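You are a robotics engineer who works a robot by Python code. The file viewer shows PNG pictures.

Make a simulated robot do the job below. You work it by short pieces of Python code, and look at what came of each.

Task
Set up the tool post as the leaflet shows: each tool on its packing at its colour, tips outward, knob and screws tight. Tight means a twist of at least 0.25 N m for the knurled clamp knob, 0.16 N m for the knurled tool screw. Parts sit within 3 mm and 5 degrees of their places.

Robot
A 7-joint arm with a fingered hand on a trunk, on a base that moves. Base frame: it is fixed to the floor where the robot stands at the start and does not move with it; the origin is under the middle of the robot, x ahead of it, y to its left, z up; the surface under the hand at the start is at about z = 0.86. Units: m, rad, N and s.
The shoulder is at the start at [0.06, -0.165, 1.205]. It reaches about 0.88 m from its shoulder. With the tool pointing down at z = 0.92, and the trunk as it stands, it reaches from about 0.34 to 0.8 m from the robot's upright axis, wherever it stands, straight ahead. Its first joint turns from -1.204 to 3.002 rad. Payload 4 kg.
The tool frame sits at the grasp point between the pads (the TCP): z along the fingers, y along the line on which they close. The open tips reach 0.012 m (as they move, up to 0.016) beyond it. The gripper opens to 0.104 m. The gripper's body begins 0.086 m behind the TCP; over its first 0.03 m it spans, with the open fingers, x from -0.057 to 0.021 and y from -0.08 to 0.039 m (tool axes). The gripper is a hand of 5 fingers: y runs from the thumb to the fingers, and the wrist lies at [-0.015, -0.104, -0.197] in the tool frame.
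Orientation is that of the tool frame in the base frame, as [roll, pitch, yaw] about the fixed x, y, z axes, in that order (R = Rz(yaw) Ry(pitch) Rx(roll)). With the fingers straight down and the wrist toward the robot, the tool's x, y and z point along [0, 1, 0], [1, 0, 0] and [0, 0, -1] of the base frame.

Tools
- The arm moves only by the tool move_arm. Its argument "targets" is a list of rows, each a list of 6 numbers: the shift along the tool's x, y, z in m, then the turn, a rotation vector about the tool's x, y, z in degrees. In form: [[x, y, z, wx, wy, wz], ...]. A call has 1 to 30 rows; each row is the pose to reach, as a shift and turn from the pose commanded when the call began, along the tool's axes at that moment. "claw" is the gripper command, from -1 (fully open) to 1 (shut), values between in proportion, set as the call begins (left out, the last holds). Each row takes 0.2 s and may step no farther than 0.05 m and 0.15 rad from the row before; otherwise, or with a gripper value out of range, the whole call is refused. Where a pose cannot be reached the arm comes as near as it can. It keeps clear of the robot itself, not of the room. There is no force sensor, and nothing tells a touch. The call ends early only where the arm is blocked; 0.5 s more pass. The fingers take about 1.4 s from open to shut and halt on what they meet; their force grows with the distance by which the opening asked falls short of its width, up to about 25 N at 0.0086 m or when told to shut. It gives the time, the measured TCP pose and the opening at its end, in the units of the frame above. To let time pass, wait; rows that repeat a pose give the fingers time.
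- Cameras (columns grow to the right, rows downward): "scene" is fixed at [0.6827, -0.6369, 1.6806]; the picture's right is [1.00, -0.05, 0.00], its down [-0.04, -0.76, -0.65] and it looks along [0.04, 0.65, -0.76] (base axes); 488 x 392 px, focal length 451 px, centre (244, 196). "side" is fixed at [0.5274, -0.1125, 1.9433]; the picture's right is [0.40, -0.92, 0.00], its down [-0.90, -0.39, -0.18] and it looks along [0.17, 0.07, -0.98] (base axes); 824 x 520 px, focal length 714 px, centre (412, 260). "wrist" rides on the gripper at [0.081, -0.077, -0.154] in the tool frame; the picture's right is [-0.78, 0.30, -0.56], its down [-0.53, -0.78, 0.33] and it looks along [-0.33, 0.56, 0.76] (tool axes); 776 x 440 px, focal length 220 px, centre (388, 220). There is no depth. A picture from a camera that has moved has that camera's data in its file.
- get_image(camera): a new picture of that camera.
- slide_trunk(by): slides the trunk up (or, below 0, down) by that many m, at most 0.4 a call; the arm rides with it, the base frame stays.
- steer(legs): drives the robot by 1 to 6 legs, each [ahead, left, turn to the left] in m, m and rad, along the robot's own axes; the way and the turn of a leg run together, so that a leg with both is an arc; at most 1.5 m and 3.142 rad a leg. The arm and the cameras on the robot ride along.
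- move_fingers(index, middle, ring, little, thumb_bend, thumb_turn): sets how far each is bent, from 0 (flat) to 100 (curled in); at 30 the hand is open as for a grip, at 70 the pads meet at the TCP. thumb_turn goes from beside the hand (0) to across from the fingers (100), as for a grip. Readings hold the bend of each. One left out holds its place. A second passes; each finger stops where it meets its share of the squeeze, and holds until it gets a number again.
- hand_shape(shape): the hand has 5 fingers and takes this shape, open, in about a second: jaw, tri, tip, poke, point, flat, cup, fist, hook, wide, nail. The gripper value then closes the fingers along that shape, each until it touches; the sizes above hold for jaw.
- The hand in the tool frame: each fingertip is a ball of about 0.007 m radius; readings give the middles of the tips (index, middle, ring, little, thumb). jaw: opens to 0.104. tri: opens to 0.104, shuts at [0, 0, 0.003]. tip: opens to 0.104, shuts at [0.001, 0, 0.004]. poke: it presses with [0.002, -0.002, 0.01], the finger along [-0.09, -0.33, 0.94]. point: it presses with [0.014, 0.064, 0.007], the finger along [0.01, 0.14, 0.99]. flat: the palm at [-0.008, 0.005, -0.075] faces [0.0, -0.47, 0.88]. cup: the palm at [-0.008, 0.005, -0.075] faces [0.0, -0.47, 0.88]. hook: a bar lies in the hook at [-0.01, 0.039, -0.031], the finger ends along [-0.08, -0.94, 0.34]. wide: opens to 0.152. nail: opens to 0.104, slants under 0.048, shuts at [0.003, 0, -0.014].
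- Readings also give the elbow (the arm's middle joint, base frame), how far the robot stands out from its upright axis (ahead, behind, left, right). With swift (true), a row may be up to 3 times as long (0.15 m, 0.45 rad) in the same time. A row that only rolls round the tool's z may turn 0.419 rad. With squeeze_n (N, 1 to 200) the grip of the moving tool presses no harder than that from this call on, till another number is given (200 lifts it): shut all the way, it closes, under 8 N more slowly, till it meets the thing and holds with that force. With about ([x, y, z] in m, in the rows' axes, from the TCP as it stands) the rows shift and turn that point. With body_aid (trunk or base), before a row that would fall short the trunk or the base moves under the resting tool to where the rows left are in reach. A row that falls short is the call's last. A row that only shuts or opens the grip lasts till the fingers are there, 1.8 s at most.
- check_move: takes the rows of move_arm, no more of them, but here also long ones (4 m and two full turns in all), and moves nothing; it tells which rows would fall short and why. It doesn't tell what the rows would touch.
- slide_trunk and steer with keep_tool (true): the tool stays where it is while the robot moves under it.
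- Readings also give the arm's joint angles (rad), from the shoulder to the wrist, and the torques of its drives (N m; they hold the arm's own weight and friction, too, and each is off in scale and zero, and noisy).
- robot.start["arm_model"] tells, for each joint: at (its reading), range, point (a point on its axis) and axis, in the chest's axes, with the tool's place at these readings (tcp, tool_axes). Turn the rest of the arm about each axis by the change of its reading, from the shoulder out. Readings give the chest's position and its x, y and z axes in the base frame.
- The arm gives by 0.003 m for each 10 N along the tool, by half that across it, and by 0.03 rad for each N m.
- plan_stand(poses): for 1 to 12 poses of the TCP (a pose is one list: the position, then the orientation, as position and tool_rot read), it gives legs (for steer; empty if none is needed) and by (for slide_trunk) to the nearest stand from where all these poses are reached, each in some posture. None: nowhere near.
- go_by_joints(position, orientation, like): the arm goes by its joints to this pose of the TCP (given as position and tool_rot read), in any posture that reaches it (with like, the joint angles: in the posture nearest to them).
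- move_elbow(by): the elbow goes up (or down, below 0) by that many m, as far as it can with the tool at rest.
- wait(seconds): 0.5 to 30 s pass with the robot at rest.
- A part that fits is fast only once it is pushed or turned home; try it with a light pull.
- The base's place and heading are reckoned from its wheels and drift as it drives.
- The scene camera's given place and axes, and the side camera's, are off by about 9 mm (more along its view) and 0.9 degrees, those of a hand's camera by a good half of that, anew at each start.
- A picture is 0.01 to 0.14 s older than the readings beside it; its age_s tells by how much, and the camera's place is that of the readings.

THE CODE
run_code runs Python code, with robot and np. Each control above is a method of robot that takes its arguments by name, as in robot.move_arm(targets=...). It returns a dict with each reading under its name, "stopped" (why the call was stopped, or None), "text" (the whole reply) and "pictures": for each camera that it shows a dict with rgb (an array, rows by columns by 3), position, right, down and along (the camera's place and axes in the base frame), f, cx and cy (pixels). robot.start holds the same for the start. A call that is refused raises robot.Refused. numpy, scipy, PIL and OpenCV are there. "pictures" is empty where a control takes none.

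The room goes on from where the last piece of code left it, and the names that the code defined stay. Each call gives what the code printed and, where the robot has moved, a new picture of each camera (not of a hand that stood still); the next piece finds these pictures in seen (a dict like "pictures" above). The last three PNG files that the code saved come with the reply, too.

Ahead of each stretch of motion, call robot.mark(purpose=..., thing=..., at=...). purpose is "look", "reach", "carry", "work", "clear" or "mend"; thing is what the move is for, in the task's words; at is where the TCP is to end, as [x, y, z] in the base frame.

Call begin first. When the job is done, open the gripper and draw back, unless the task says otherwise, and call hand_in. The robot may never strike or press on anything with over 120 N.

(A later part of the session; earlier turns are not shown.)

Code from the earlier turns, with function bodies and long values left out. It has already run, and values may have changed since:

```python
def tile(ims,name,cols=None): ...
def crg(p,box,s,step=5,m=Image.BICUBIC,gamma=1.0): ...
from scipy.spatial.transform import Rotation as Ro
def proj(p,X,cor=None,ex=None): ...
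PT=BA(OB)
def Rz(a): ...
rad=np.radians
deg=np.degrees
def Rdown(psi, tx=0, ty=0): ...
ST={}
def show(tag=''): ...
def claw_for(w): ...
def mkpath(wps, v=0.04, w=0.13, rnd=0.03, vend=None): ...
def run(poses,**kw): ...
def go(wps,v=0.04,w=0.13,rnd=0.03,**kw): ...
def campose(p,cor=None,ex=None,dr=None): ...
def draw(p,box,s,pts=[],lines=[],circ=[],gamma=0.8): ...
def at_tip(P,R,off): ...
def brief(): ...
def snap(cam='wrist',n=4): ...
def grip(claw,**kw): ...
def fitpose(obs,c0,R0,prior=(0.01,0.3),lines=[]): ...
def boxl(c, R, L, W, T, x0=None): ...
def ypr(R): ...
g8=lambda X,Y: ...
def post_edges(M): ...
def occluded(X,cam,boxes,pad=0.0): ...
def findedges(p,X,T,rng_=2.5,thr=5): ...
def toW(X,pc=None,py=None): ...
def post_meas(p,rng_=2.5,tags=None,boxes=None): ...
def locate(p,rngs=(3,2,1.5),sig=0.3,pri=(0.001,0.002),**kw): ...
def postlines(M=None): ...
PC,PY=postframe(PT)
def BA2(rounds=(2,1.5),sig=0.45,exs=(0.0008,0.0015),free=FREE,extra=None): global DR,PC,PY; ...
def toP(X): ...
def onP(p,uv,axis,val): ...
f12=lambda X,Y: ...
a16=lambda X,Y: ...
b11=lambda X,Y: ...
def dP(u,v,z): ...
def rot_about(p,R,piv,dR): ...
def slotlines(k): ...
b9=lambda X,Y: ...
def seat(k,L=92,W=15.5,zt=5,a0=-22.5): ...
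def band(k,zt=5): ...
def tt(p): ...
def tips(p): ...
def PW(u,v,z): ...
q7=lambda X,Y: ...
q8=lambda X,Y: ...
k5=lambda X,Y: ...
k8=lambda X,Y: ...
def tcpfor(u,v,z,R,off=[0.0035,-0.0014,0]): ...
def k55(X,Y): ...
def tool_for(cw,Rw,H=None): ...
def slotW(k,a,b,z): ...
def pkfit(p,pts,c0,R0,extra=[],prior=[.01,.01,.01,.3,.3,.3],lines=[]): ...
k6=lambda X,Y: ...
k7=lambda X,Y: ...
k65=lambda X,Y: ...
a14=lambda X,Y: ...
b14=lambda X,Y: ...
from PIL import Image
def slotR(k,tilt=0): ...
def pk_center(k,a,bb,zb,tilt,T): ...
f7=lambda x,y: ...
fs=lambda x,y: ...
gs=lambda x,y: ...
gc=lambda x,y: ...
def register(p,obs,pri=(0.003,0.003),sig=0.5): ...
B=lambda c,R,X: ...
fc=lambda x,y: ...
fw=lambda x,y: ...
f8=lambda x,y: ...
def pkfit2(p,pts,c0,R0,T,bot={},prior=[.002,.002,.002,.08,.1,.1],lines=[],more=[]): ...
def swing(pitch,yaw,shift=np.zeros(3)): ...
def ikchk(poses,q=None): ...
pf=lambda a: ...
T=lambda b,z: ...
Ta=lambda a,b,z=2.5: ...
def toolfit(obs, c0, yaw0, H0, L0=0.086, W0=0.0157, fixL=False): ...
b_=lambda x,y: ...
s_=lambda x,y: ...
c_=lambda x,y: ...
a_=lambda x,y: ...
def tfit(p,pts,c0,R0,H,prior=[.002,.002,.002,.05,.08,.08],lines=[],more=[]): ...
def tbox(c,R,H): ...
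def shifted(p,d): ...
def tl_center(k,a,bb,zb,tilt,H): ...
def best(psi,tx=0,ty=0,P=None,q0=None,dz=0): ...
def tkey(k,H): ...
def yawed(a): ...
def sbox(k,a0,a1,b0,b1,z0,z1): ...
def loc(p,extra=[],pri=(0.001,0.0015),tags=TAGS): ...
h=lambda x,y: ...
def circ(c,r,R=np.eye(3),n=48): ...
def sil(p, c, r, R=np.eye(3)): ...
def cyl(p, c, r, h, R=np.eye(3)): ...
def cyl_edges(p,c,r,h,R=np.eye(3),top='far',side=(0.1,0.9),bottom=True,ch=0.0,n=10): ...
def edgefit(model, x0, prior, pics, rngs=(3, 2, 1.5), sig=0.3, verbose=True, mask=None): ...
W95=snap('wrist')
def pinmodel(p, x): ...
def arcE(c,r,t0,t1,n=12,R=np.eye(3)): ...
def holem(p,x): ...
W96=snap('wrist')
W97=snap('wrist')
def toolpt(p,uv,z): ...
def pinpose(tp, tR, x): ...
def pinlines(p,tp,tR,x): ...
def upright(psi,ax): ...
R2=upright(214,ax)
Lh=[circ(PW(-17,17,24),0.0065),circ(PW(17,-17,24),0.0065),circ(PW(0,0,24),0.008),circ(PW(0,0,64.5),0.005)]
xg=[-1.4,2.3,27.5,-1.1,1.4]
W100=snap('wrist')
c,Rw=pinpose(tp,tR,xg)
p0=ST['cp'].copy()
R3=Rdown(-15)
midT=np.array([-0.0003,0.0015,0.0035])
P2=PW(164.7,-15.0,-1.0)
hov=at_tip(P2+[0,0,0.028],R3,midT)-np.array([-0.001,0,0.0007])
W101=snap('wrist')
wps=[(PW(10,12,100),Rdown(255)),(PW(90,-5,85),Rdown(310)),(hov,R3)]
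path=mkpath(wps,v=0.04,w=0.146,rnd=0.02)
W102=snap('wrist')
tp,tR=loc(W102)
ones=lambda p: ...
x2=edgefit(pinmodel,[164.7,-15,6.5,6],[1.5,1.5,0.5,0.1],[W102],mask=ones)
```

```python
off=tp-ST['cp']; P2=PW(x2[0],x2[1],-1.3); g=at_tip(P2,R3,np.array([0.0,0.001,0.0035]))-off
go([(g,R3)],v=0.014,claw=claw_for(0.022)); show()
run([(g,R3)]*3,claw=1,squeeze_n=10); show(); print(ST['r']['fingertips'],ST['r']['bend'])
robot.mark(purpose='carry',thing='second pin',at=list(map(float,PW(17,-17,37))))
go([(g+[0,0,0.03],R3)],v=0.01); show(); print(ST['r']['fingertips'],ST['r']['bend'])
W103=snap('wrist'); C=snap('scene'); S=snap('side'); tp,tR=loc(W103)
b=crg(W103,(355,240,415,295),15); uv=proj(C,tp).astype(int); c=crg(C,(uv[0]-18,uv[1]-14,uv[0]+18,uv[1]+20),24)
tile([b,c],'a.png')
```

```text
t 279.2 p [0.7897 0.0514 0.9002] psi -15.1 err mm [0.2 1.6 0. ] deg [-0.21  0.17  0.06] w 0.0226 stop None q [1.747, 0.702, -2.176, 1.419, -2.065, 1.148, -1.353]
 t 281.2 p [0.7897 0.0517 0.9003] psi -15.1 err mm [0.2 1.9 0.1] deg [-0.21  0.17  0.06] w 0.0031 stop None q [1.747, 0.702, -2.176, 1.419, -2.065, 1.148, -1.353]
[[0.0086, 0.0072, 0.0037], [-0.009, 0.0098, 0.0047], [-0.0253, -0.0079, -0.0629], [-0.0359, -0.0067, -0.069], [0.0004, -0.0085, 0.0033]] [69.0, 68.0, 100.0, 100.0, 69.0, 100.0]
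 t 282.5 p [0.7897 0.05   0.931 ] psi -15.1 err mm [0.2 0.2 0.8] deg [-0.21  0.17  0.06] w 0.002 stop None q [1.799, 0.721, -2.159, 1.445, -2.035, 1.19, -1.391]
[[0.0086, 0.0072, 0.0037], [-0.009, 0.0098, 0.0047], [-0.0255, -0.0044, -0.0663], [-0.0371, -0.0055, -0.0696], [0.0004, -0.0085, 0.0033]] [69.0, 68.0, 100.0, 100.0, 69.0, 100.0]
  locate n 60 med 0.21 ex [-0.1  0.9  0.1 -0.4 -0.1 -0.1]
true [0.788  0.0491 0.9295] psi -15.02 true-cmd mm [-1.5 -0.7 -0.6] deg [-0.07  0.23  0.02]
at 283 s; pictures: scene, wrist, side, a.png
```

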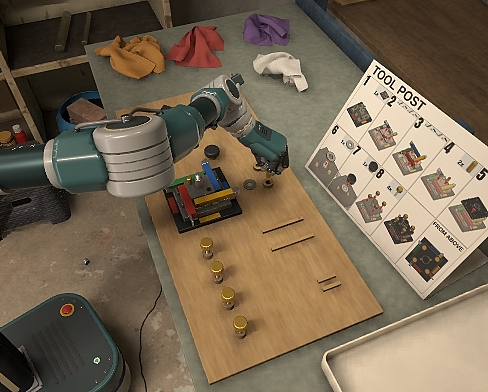

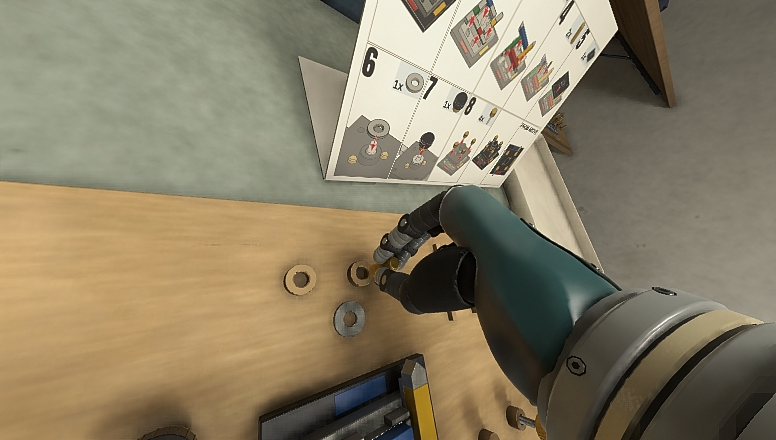

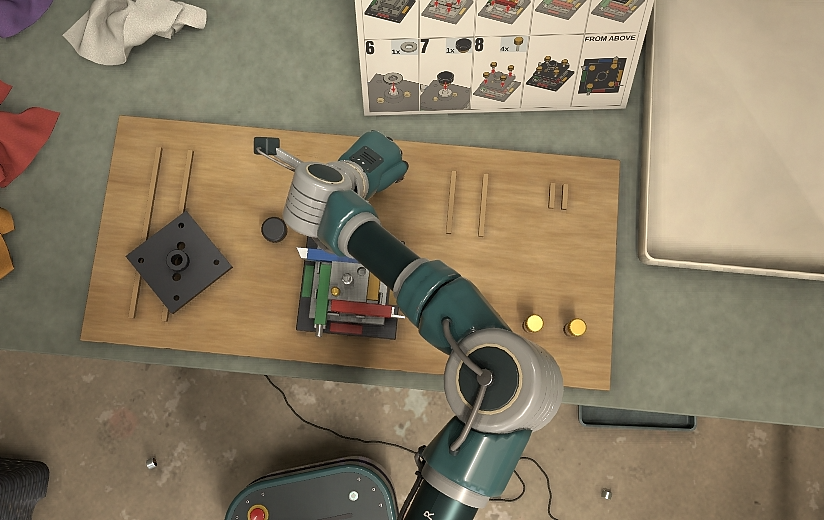

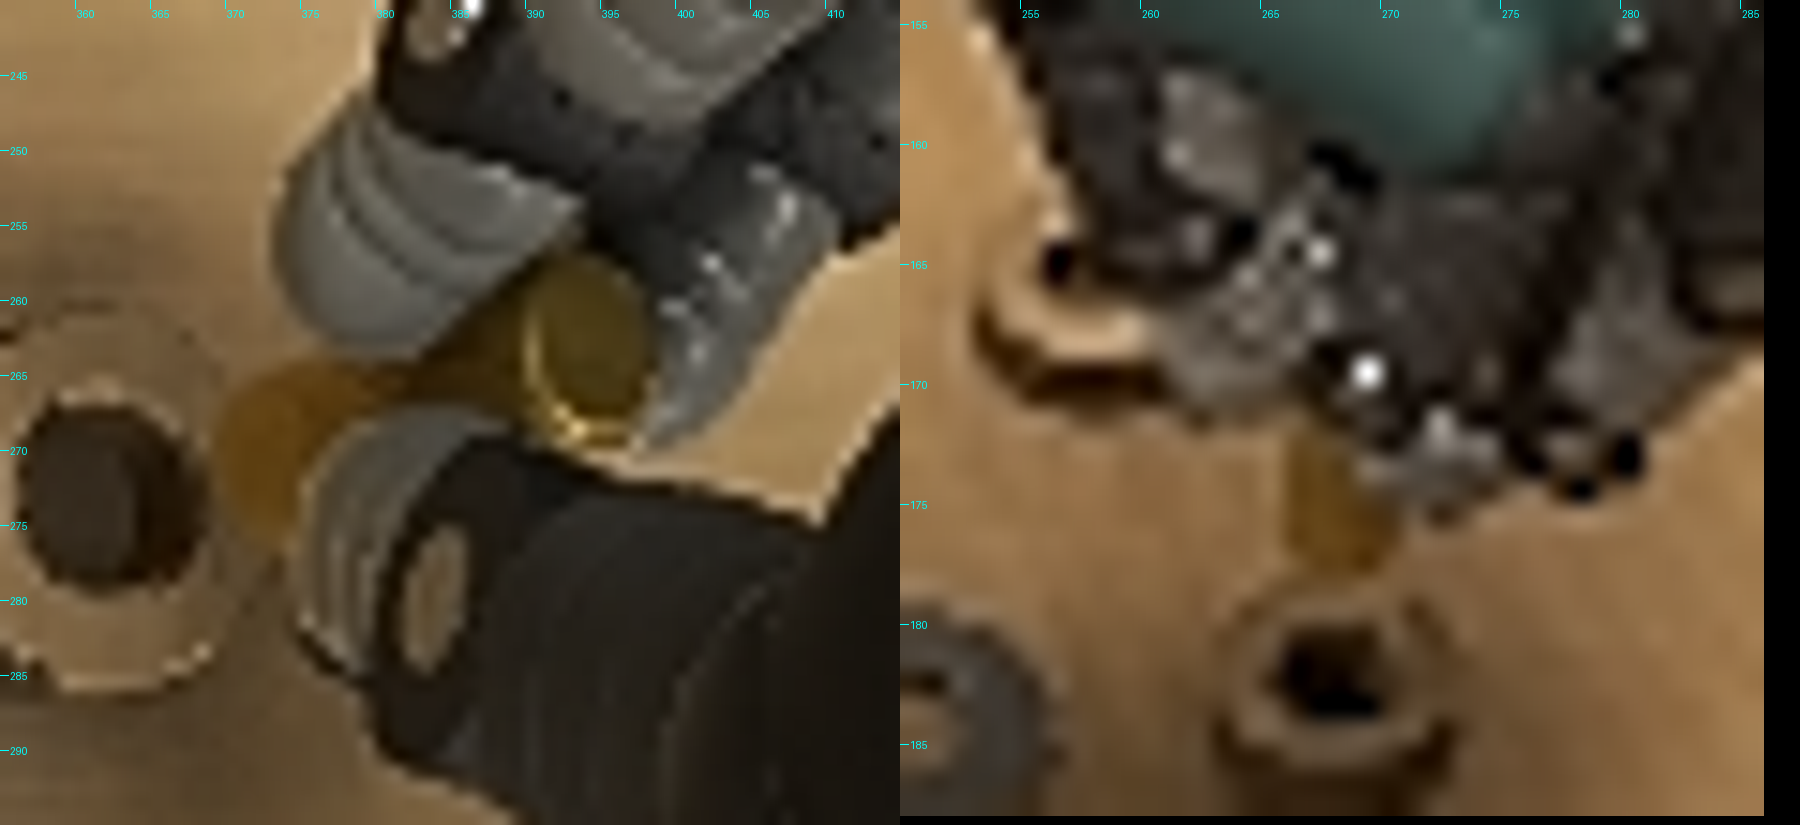

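```python
T_=toolpt(W103,(393.3,263.3),-3.6); B_=toolpt(W103,(374.1,270.4),26.8); print(T_,B_)
ax=(B_-T_)/np.linalg.norm(B_-T_); xg=[B_[0],B_[1],27.5,-deg(ax[1]),deg(ax[0])]; print(xg)
a=draw(W103,(360,245,410,295),18,lines=pinlines(W103,tp,tR,xg)); uv=proj(C,tp).astype(int); c=draw(C,(uv[0]-15,uv[1]-10,uv[0]+15,uv[1]+20),30,lines=pinlines(C,tp,tR,xg)+[circ(PW(164.3,-14.8,-16),0.013)])
tile([a,c],'a.png')
```

```text
[-1.744   3.1526 -3.6   ] [-1.4284  1.5349 26.8   ]
[np.float64(-1.4283525693450234), np.float64(1.534879076295001), 27.5, np.float64(3.044583715952182), np.float64(0.5940750968942866)]
at 283 s; pictures: a.png
```

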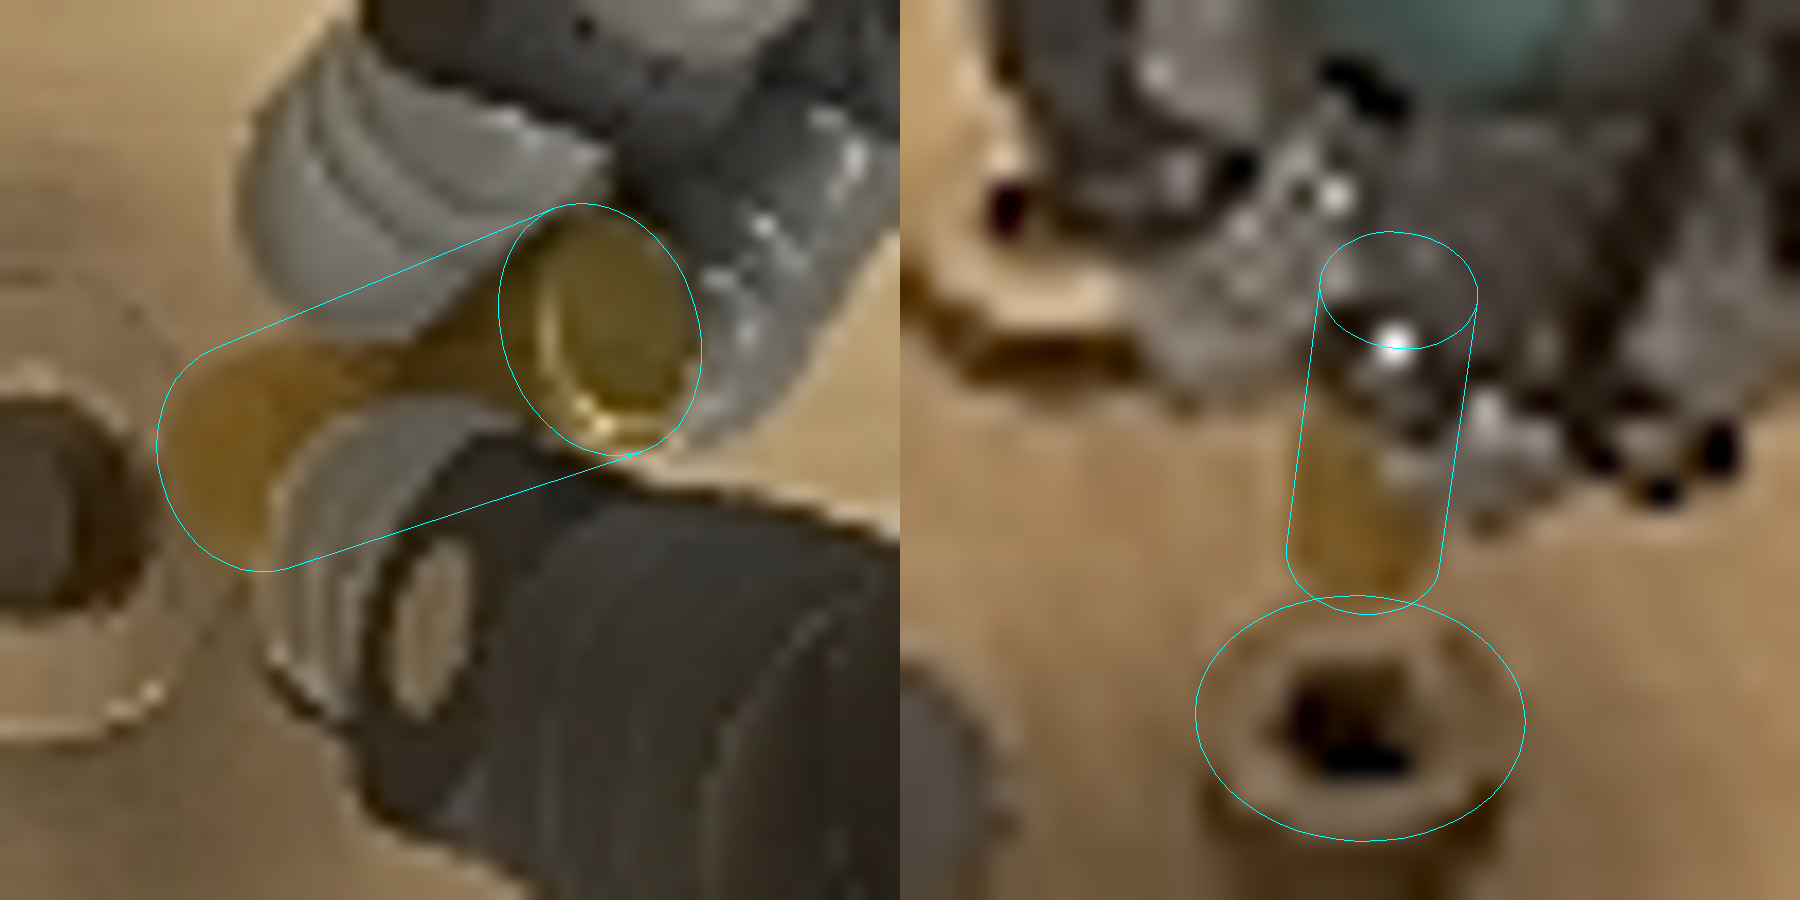

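```python
xg=[-1.6,1.7,27.5,2.6,0.4]; pb=np.array(xg[:3])/1000; ax=Ro.from_rotvec(rad([xg[3],xg[4],0])).as_matrix()[:,2]
R4=upright(38,ax); print(R4@ax)
hov=at_tip(PW(17,-17,31),R4,pb)-np.array([-0.0007,-0.0005,0.0003])
wps=[(PW(135,-20,70),Rdown(0)),(PW(55,-35,82),Rdown(30)),(hov+dP(5,-5,12),R4),(hov,R4)]
path=mkpath(wps,v=0.035,w=0.13,rnd=0.015); print(len(path)); ikchk(path)
run(path); show(); print(ST['r']['fingertips'],ST['r']['bend'])
W104=snap('wrist'); C=snap('scene'); S=snap('side'); tp,tR=loc(W104)
c,Rw=pinpose(tp,tR,xg); print('top',toP(c),'bottom',toP(c-Rw[:,2]*0.032)); print(toP(tips(W104)[[0,1,4]]))
a=draw(W104,(345,245,405,295),15,lines=pinlines(W104,tp,tR,xg)+Lh,gamma=0.55); uv=proj(C,tp).astype(int); c=draw(C,(uv[0]-18,uv[1]-8,uv[0]+17,uv[1]+24),26,lines=pinlines(C,tp,tR,xg)+Lh,gamma=0.6)
tile([a,c],'a.png')
```

```text
[-0. -0. -1.]
9
ik [(True, np.float64(0.58)), (True, np.float64(0.68)), (True, np.float64(0.68)), (True, np.float64(0.68)), (True, np.float64(0.67)), (True, np.float64(0.61)), (True, np.float64(0.54)), (True, np.float64(0.43)), (True, np.float64(0.41))] (True, np.float64(0.41)) [ 1.53  1.3  -1.7   2.1  -2.21  0.96 -2.21]
 t 284.8 p [0.6473 0.0046 0.9565] psi 37.9 err mm [0.3 0.4 0.3] deg [0.1  0.28 0.06] w 0.002 stop None q [1.904, 1.258, -2.133, 2.108, -2.218, 0.867, -2.101]
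[[0.0086, 0.0072, 0.0037], [-0.009, 0.0098, 0.0047], [-0.0255, -0.0044, -0.0663], [-0.0368, -0.0063, -0.071], [0.0004, -0.0085, 0.0033]] [69.0, 68.0, 100.0, 100.0, 69.0, 100.0]
  locate n 194 med 0.18 ex [-0.7 -0.1 -0.8 -0.3  0.1 -1.9]
true [0.6466 0.005  0.9569] psi 38.23 true-cmd mm [-0.4  0.8  0.6] deg [ 0.09  0.07 -0.22]
top [ 17.6802 -15.8192  63.338 ] bottom [ 17.6199 -15.8065  31.338 ]
[[ 18.0046  -4.5529  55.295 ]
 [ 26.871  -19.9898  54.514 ]
 [  6.3631 -17.9062  55.0563]]
at 285 s; pictures: scene, wrist, side, a.png
```

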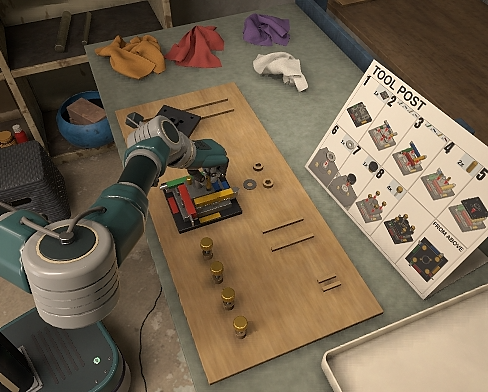

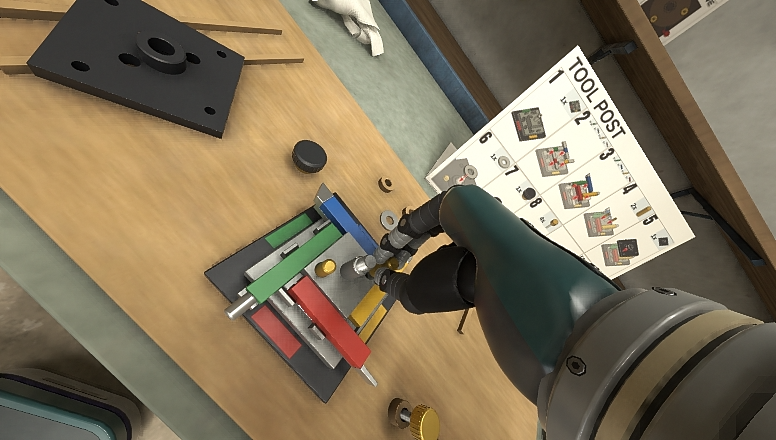

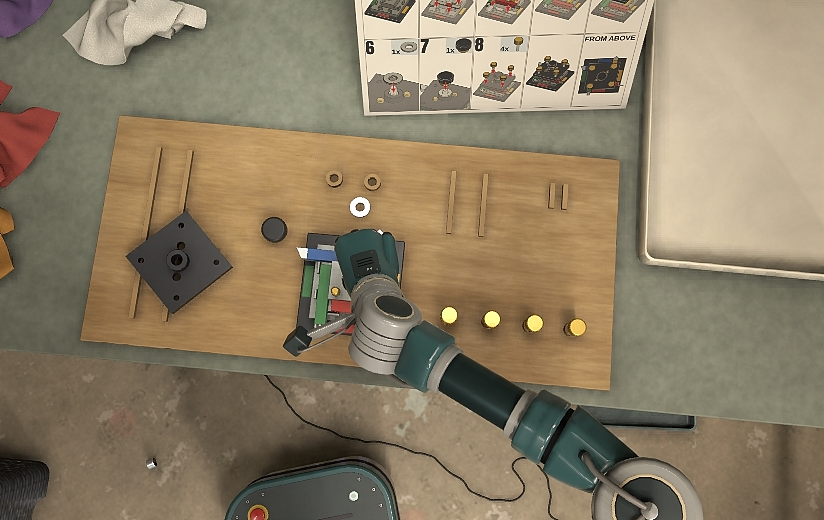

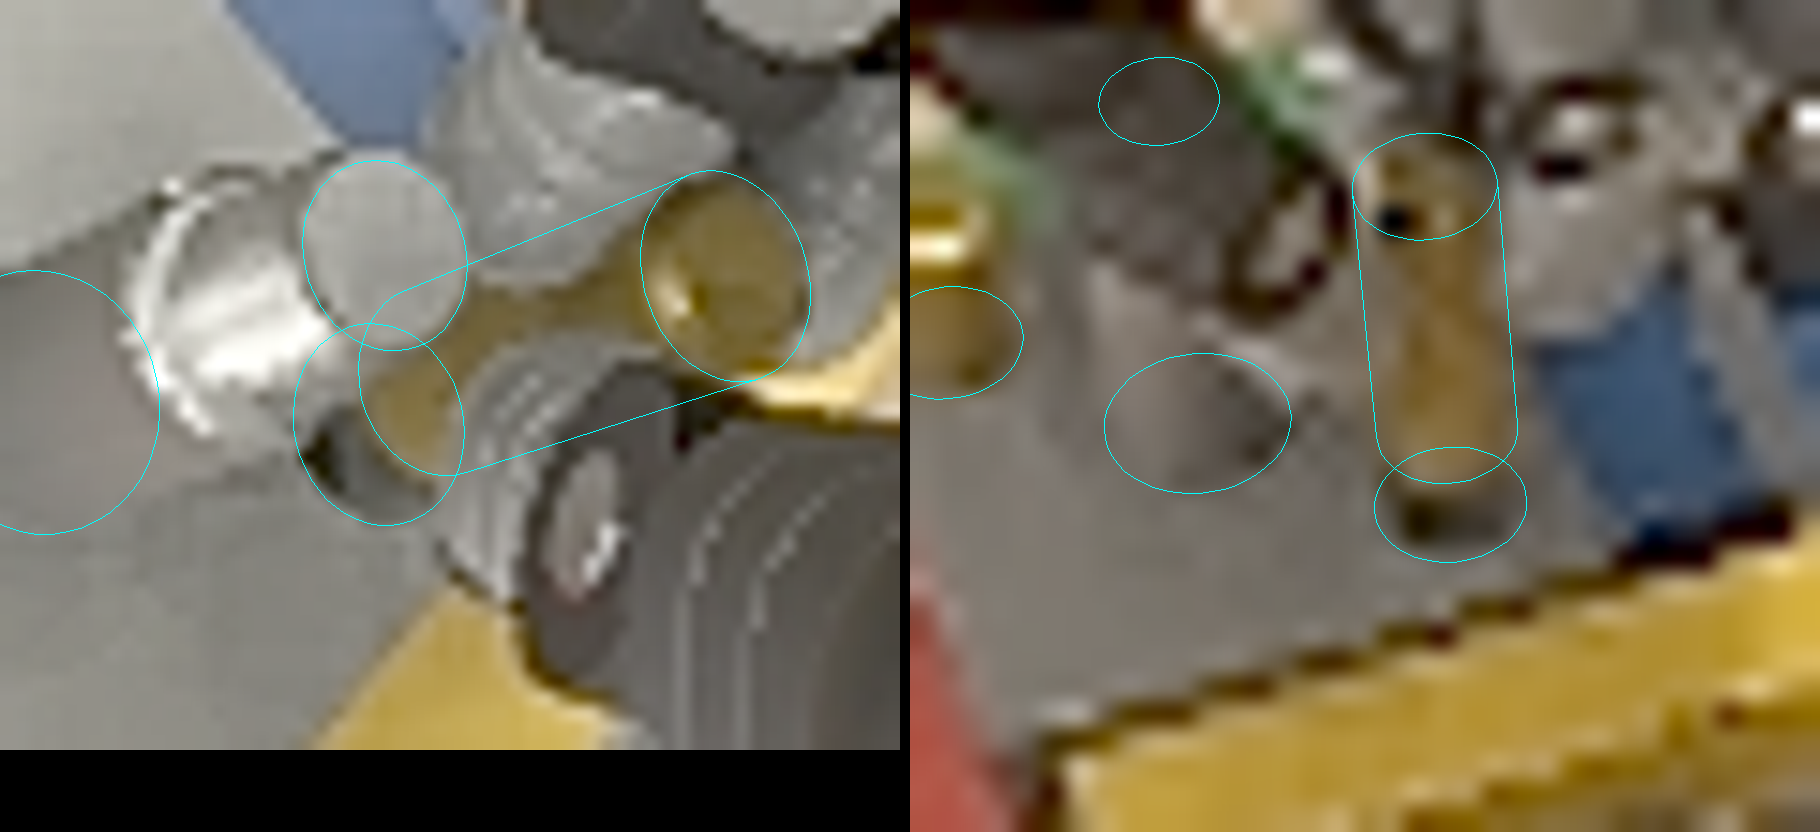

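```python
p0=ST['cp']+dP(-0.4,-0.9,0); brief()
run([(p0+[0,0,-z/1000],R4) for z in (2,5,7.5,10,12)]); show(); brief()
W105=snap('wrist'); C=snap('scene'); tp,tR=loc(W105)
c,Rw=pinpose(tp,tR,xg); print('top',toP(c),'bottom',toP(c-Rw[:,2]*0.032)); print(toP(tips(W105)[[0,1,4]]))
a=draw(W105,(350,245,410,295),15,lines=pinlines(W105,tp,tR,xg)+Lh,gamma=0.55); uv=proj(C,tp).astype(int); c=draw(C,(uv[0]-15,uv[1]-8,uv[0]+20,uv[1]+24),26,gamma=0.6)
tile([a,c],'a.png')
```

```text
tips [0.0086, 0.0072, 0.0037] [0.0004, -0.0085, 0.0033] bend [69.0, 68.0, 100.0, 100.0, 69.0, 100.0] tq [10.44, -1.98, 8.42, -0.04, -0.2, -0.58, -0.02]
 t 286.2 p [0.647  0.0036 0.9444] psi 37.9 err mm [0.2 0.4 0.2] deg [0.1  0.28 0.06] w 0.002 stop None q [1.873, 1.26, -2.122, 2.105, -2.241, 0.857, -2.093]
   tips [0.0086, 0.0072, 0.0037] [0.0004, -0.0085, 0.0033] bend [69.0, 68.0, 100.0, 100.0, 69.0, 100.0] tq [9.51, -1.54, 8.49, 0.04, -0.28, -0.54, 0.08]
  locate n 202 med 0.21 ex [-1.1 -0.3 -0.3  0.2  0.4 -3.9]
true [0.6466 0.0039 0.945 ] psi 38.18 true-cmd mm [-0.3  0.6  0.7] deg [ 0.18  0.04 -0.17]
top [ 17.3516 -16.9168  51.4267] bottom [ 17.2517 -16.937   19.4269]
[[ 17.6757  -5.6591  43.3718]
 [ 26.5279 -21.1044  42.5958]
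 [  6.0225 -19.0026  43.1612]]
at 286 s; pictures: scene, wrist, side, a.png
```

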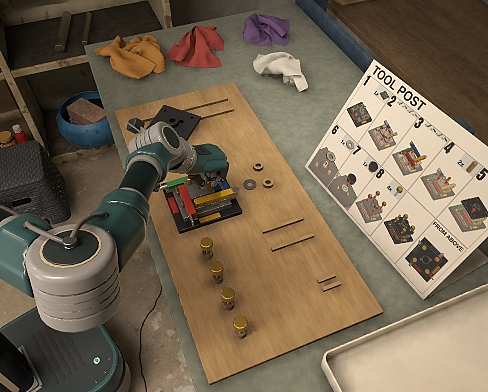

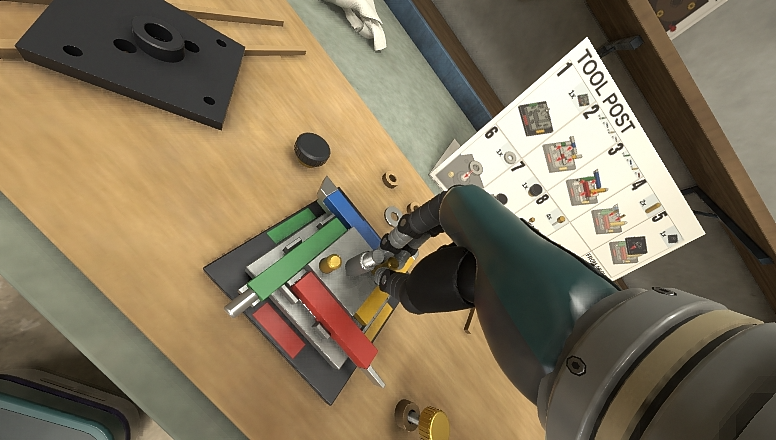

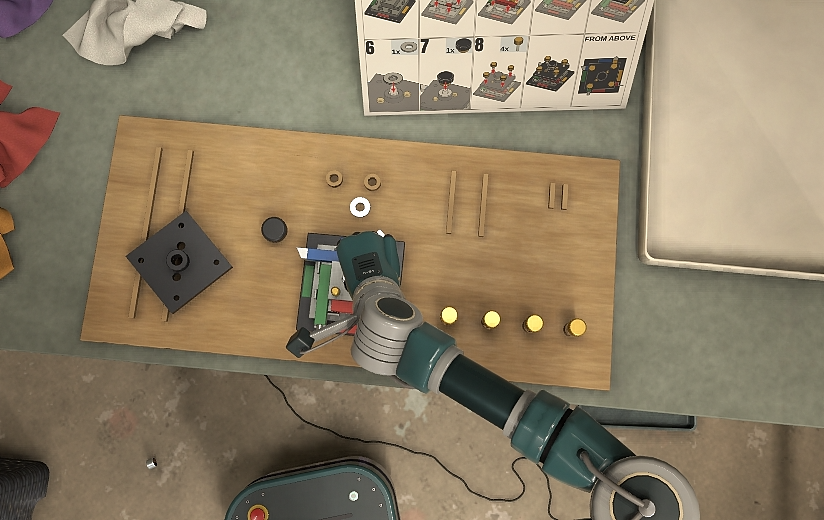

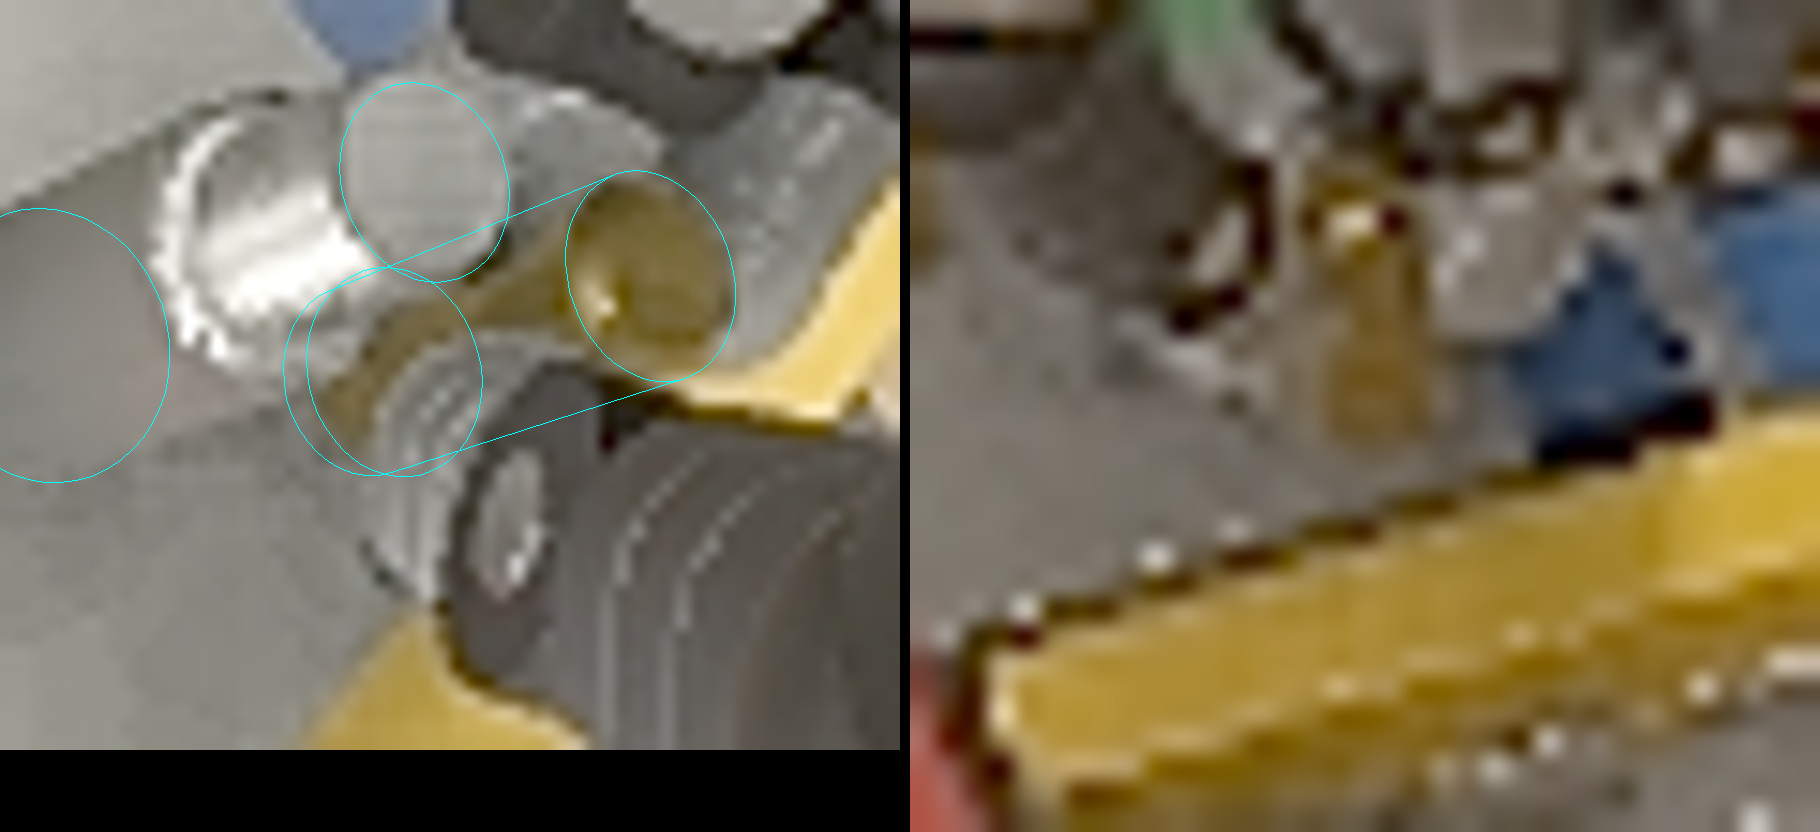

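```python
p0=ST['cp'].copy()
robot.mark(purpose='work',thing='second pin',at=list(map(float,p0+[0,0,-0.0105])))
run([(p0+[0,0,-z/1000],R4) for z in (3,6,9,10.5)]); show(); brief(); W106=snap('wrist')
p0=ST['cp'].copy()
robot.mark(purpose='clear',thing='second pin',at=list(map(float,p0+[0,0,0.056])))
run([(p0,R4)],claw=claw_for(0.022)); print(ST['r']['fingertips'])
go([(p0+[0,0,0.056],R4)],v=0.018); show()
W107=snap('wrist'); S=snap('side'); C=snap('scene'); tp,tR=loc(W107)
pm=lambda p,x:cyl_edges(p,PW(x[0],x[1],x[2]),0.006,0.016,top='far',bottom=False,ch=0.001,side=(0.15,0.8))
x=edgefit(pm,[-17,17,40],[0.3,0.3,3],[W107],mask=ones); x=edgefit(pm,[17,-17,40],[0.3,0.3,3],[W107],mask=ones)
draw(W107,(295,235,395,305),13,lines=cyl(W107,PW(-17,17,39.3),0.006,0.0153)+cyl(W107,PW(17,-17,39.3),0.006,0.0153),gamma=0.55).save('a.png')
```

```text
t 287.3 p [0.6467 0.0035 0.9341] psi 37.9 err mm [-0.1  0.3  0.4] deg [0.05 0.23 0.06] w 0.002 stop None q [1.845, 1.255, -2.126, 2.1, -2.278, 0.841, -2.068]
   tips [0.0086, 0.0072, 0.0037] [0.0004, -0.0085, 0.0033] bend [69.0, 68.0, 100.0, 100.0, 69.0, 100.0] tq [7.32, -1.55, 7.23, 0.95, 0.28, -0.22, 0.07]
[[0.009, 0.0185, 0.0036], [-0.009, 0.0175, 0.0033], [-0.0249, -0.0073, -0.0582], [-0.0366, -0.0079, -0.0638], [-0.0001, -0.0221, 0.0032]]
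 t 290.2 p [0.6464 0.0031 0.9899] psi 38.0 err mm [-0.4 -0.1  0.2] deg [0.05 0.17 0.06] w 0.021 stop None q [1.951, 1.285, -2.054, 2.126, -2.103, 0.946, -2.189]
  locate n 182 med 0.18 ex [-0.5 -0.3  0.7  0.2 -0.1 -4.6]
true [0.6455 0.0035 0.9905] psi 38.20 true-cmd mm [-1.3  0.3  0.8] deg [ 0.04 -0.03 -0.19]
  n [24] med 0.40 x [-17.13  17.11  36.32] sd [0.39 0.22 1.21]
  n [23] med 0.28 x [ 17.06 -16.94  41.14] sd [0.3  0.2  0.76]
at 290 s; pictures: scene, wrist, side, a.png
```

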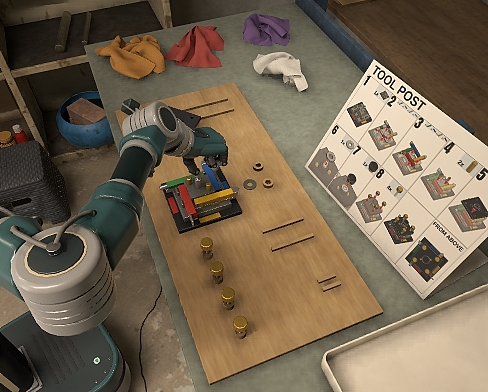

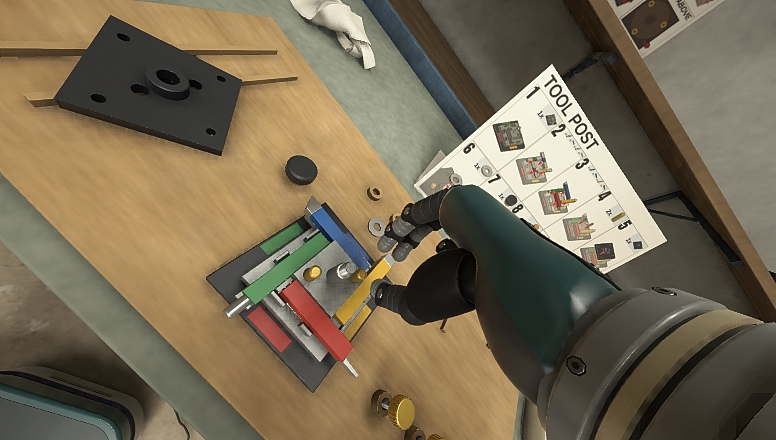

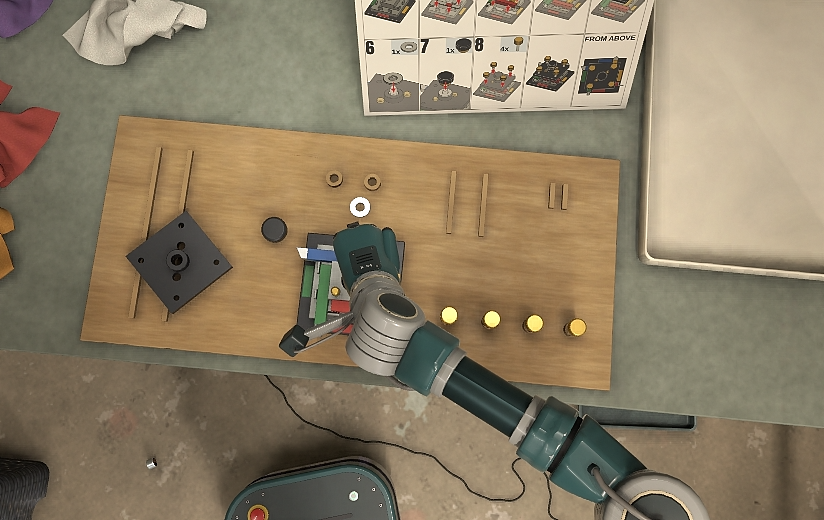

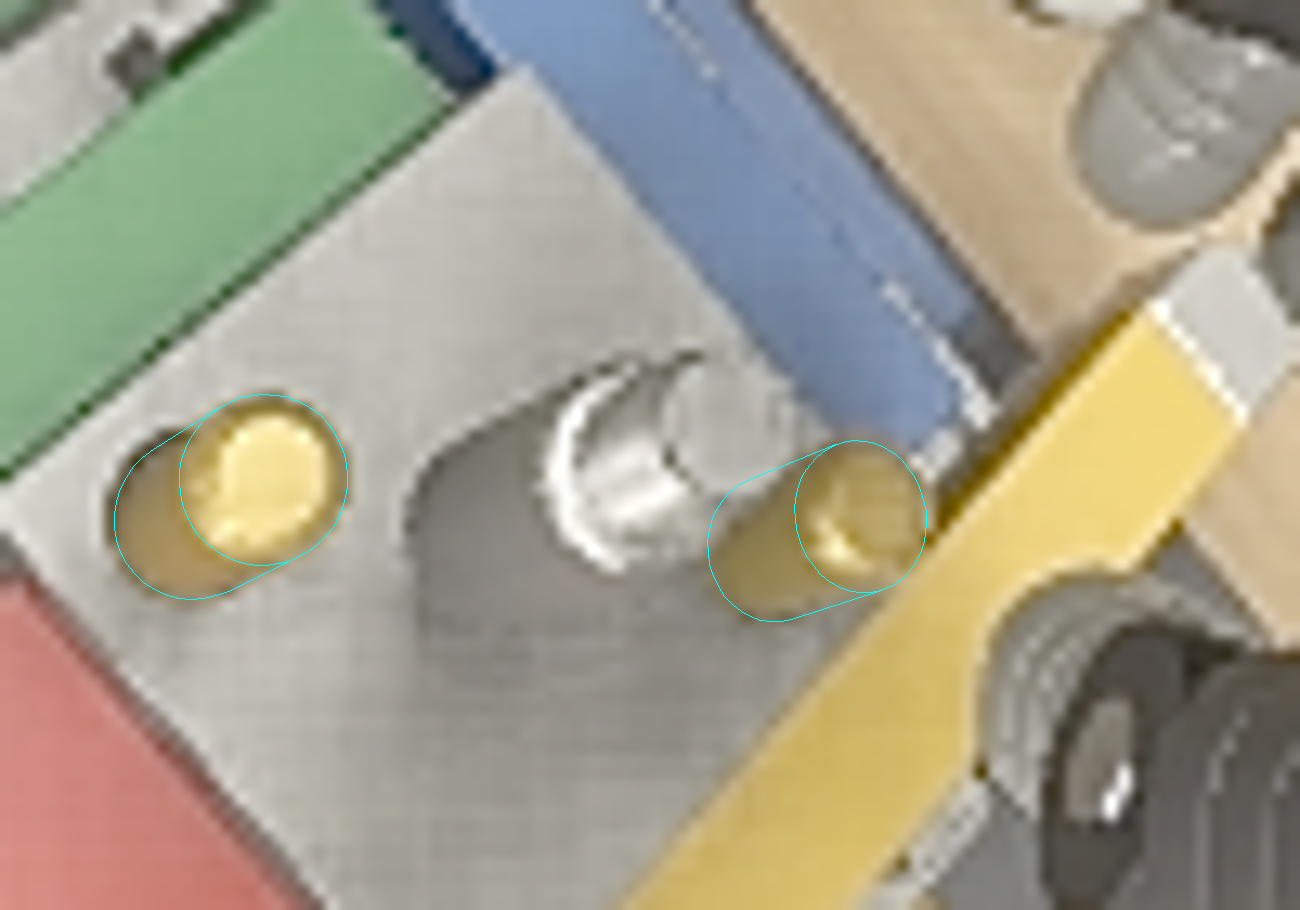

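```python
tile([crg(W107,(45,5,255,165),5,step=10,gamma=0.5),crg(S,(115,200,245,325),6,step=10,gamma=0.5)],'a.png')
tile([crg(W104,(15,0,255,150),4,step=10,gamma=0.5),crg(W97,(275,15,395,125),7,step=10,gamma=0.5)],'b.png')
```

```text
at 290 s; pictures: b.png
```

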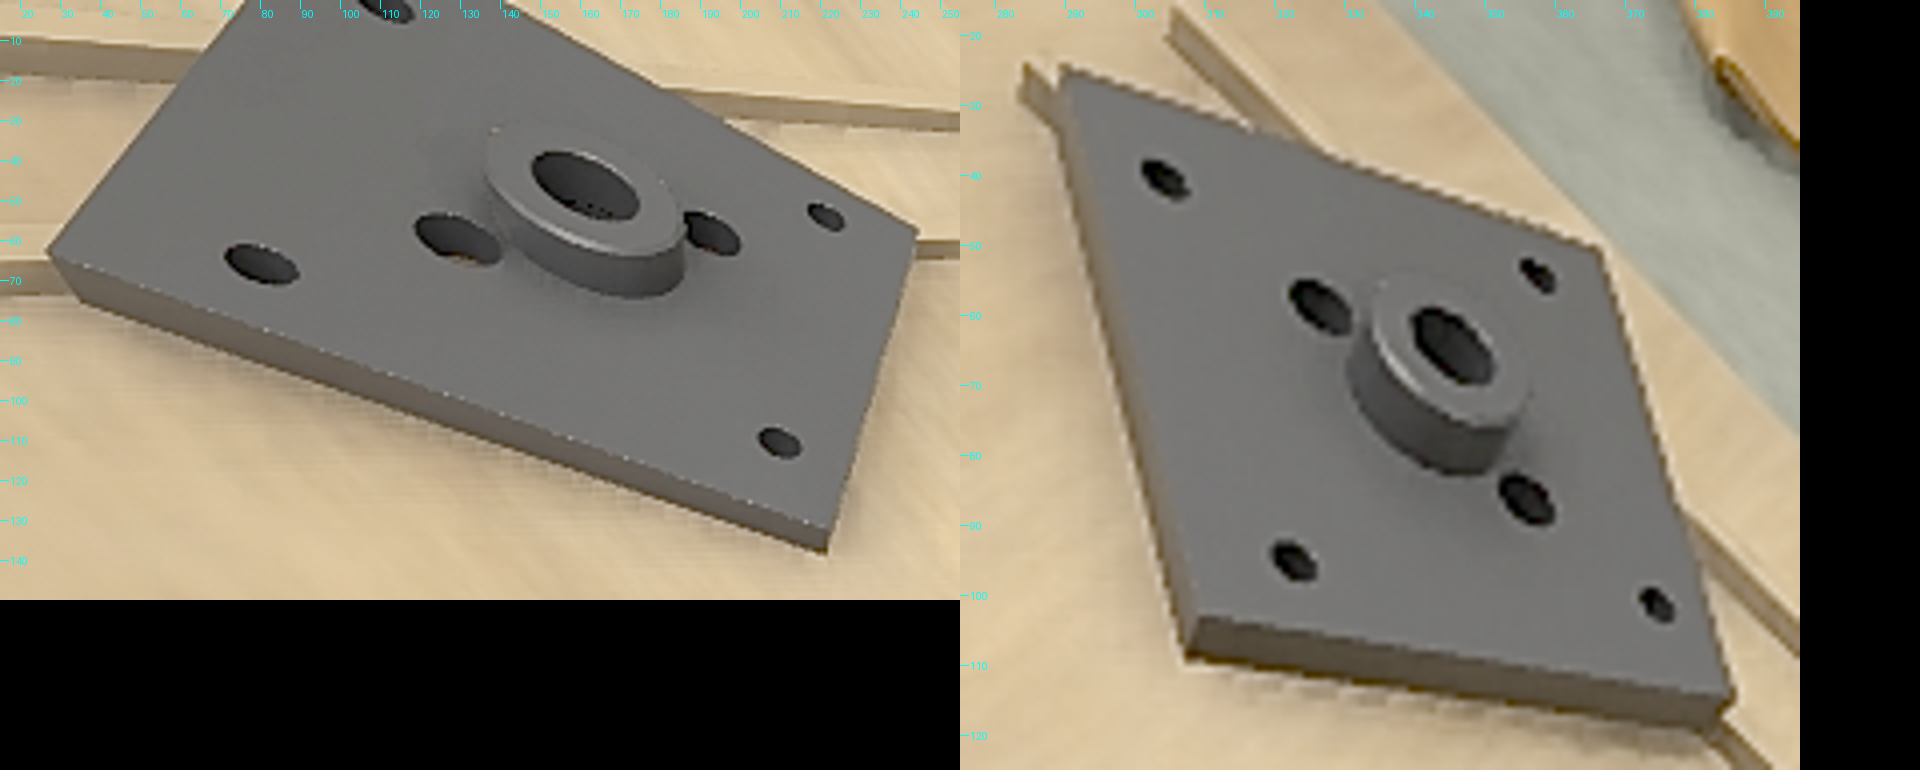

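```python
PD=dict(h=55.5,t=10.,rb=16.,hb=14.,bore=8.6,rp=6.7,rs=4.5,sa=36.4,sb=41.,pp=17.)
def plpose(x): # x: centre of the top face (post mm), yaw (deg, post), tilt rotvec (deg, post)
    return PW(*x[:3]),Rz(PY)@Ro.from_rotvec(rad([x[4],x[5],0])).as_matrix()@Rz(rad(x[3]))
def shole(D,k): return Rz(k*np.pi/2)@np.array([D['sa'],D['sb'],0])/1000
def pledges(p,c,R,D,boss=True):
    t=R.T@(campose(p)[0]-c)*1000; h=D['h']; X=[];T=[]
    for k in range(4):
        Q=Rz(k*np.pi/2); vis=(Q.T@t)[0]>h+8
        for s in np.linspace(-0.92,0.92,12):
            X.append(Q@[h,s*h,0]); T.append(Q@[0,1,0])
            if vis: X.append(Q@[h,s*h,-D['t']]); T.append(Q@[0,1,0])
    def cc(c0,r,n,t0=0,t1=None):
        for a in (np.linspace(0,2*np.pi,n,endpoint=False) if t1 is None else np.linspace(t0,t1,n)):
            X.append(np.array(c0)+[r*np.cos(a),r*np.sin(a),0]); T.append(np.array([-np.sin(a),np.cos(a),0]))
    for k in range(4): cc(shole(D,k)*1000,D['rs'],8)
    for s in (1,-1): cc([s*D['pp'],-s*D['pp'],0],D['rp'],10)
    if boss:
        cc([0,0,D['hb']],D['bore'],14); a0=np.arctan2(t[1],t[0]); cc([0,0,0],D['rb'],10,a0-1.1,a0+1.1)
    return c+np.array(X)/1000@R.T,np.array(T)@R.T
def pllines(p,c,R,D=PD):
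    h=D['h']/1000; L=[[c+R@Rz(k*np.pi/2)@[h,h,z] for k in range(5)] for z in (0,-D['t']/1000)]
    L+=[circ(c+R@shole(D,k),D['rs']/1000,R) for k in range(4)]+[circ(c+R@np.array([s,-s,0])*D['pp']/1000,D['rp']/1000,R) for s in (1,-1)]
    return L+cyl(p,c+R[:,2]*D['hb']/1000,D['rb']/1000,D['hb']/1000,R)+[circ(c+R[:,2]*D['hb']/1000,D['bore']/1000,R)]
hp=np.array([toP(PT['tp%d'%i]) for i in (1,2,3,4)]); print(hp); c0=hp.mean(0); n=np.linalg.svd(hp-c0)[2][-1]; n*=np.sign(n[2]); print(c0,n)
d=hp[0]-c0; ang=deg(np.arctan2(d[1],d[0])); print(ang)
# tp1 is the hole next to a pin hole -> plate hole k=3 at (41,-36.4): angle -41.6
xp=np.array([*c0,ang+41.6,-deg(n[1]),deg(n[0])]); print(xp)
keys=['h','t','rb','hb','bore','rp','rs','sa','sb','pp']
def mfull(p,x): return pledges(p,*plpose(x[:6]),dict(zip(keys,x[6:])))
S107=S
x=edgefit(lambda p,x:pledges(p,*plpose(x),PD),xp,[3,3,3,3,2,2],[S107,W107,W104,W97,W95],rngs=(5,3,2),mask=ones)
x=edgefit(mfull,np.r_[x,[PD[k] for k in keys]],[3,3,3,3,2,2]+[2]*10,[S107,W107,W104,W97,W95,W96,W105],rngs=(3,2,1.5),mask=ones)
xp=x[:6].copy(); PD2=dict(zip(keys,x[6:])); print(PD2)
tile([draw(W107,(45,5,255,165),5,lines=pllines(W107,*plpose(xp),PD2),gamma=0.5),draw(S,(115,200,245,325),6,lines=pllines(S,*plpose(xp),PD2),gamma=0.5).crop((0,0,780,750)).resize((900,865))],'x.png')
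Image.open('x.png').crop((0,0,1950,865)).save('a.png'); import os; os.remove('x.png')
```

```text
[[ 66.608  265.9608  -6.5707]
 [ 16.1874 206.4369 -11.9049]
 [-43.6802 256.8422  -7.6962]
 [  6.9573 316.378   -2.7138]]
[ 11.5181 261.4045  -7.2214] [-0.0033 -0.0836  0.9965]
4.728054568898929
[ 11.5181 261.4045  -7.2214  46.3281   4.7888  -0.1865]
  n [147, 147, 133, 141, 138] med 0.48 x [ 10.62 260.17  -6.91  45.9    5.45  -0.01] sd [0.06 0.12 0.12 0.09 0.12 0.12]
  n [147, 147, 134, 144, 144, 143, 126] med 0.33 x [ 10.84 260.71  -7.37  45.81   5.09  -0.09  55.81  11.44  15.65  13.61   8.33   6.04   4.08  36.19  41.69  16.96] sd [0.05 0.1  0.09 0.08 0.1  0.08 0.06 0.15 0.11 0.14 0.08 0.06 0.05 0.09 0.09 0.06]
{'h': np.float64(55.80518586731509), 't': np.float64(11.439217041736969), 'rb': np.float64(15.651634321713953), 'hb': np.float64(13.605251494601978), 'bore': np.float64(8.326546812060508), 'rp': np.float64(6.041848410009947), 'rs': np.float64(4.078693574072855), 'sa': np.float64(36.18670782060637), 'sb': np.float64(41.68665035727809), 'pp': np.float64(16.96311035915832)}
at 290 s; pictures: a.png
```

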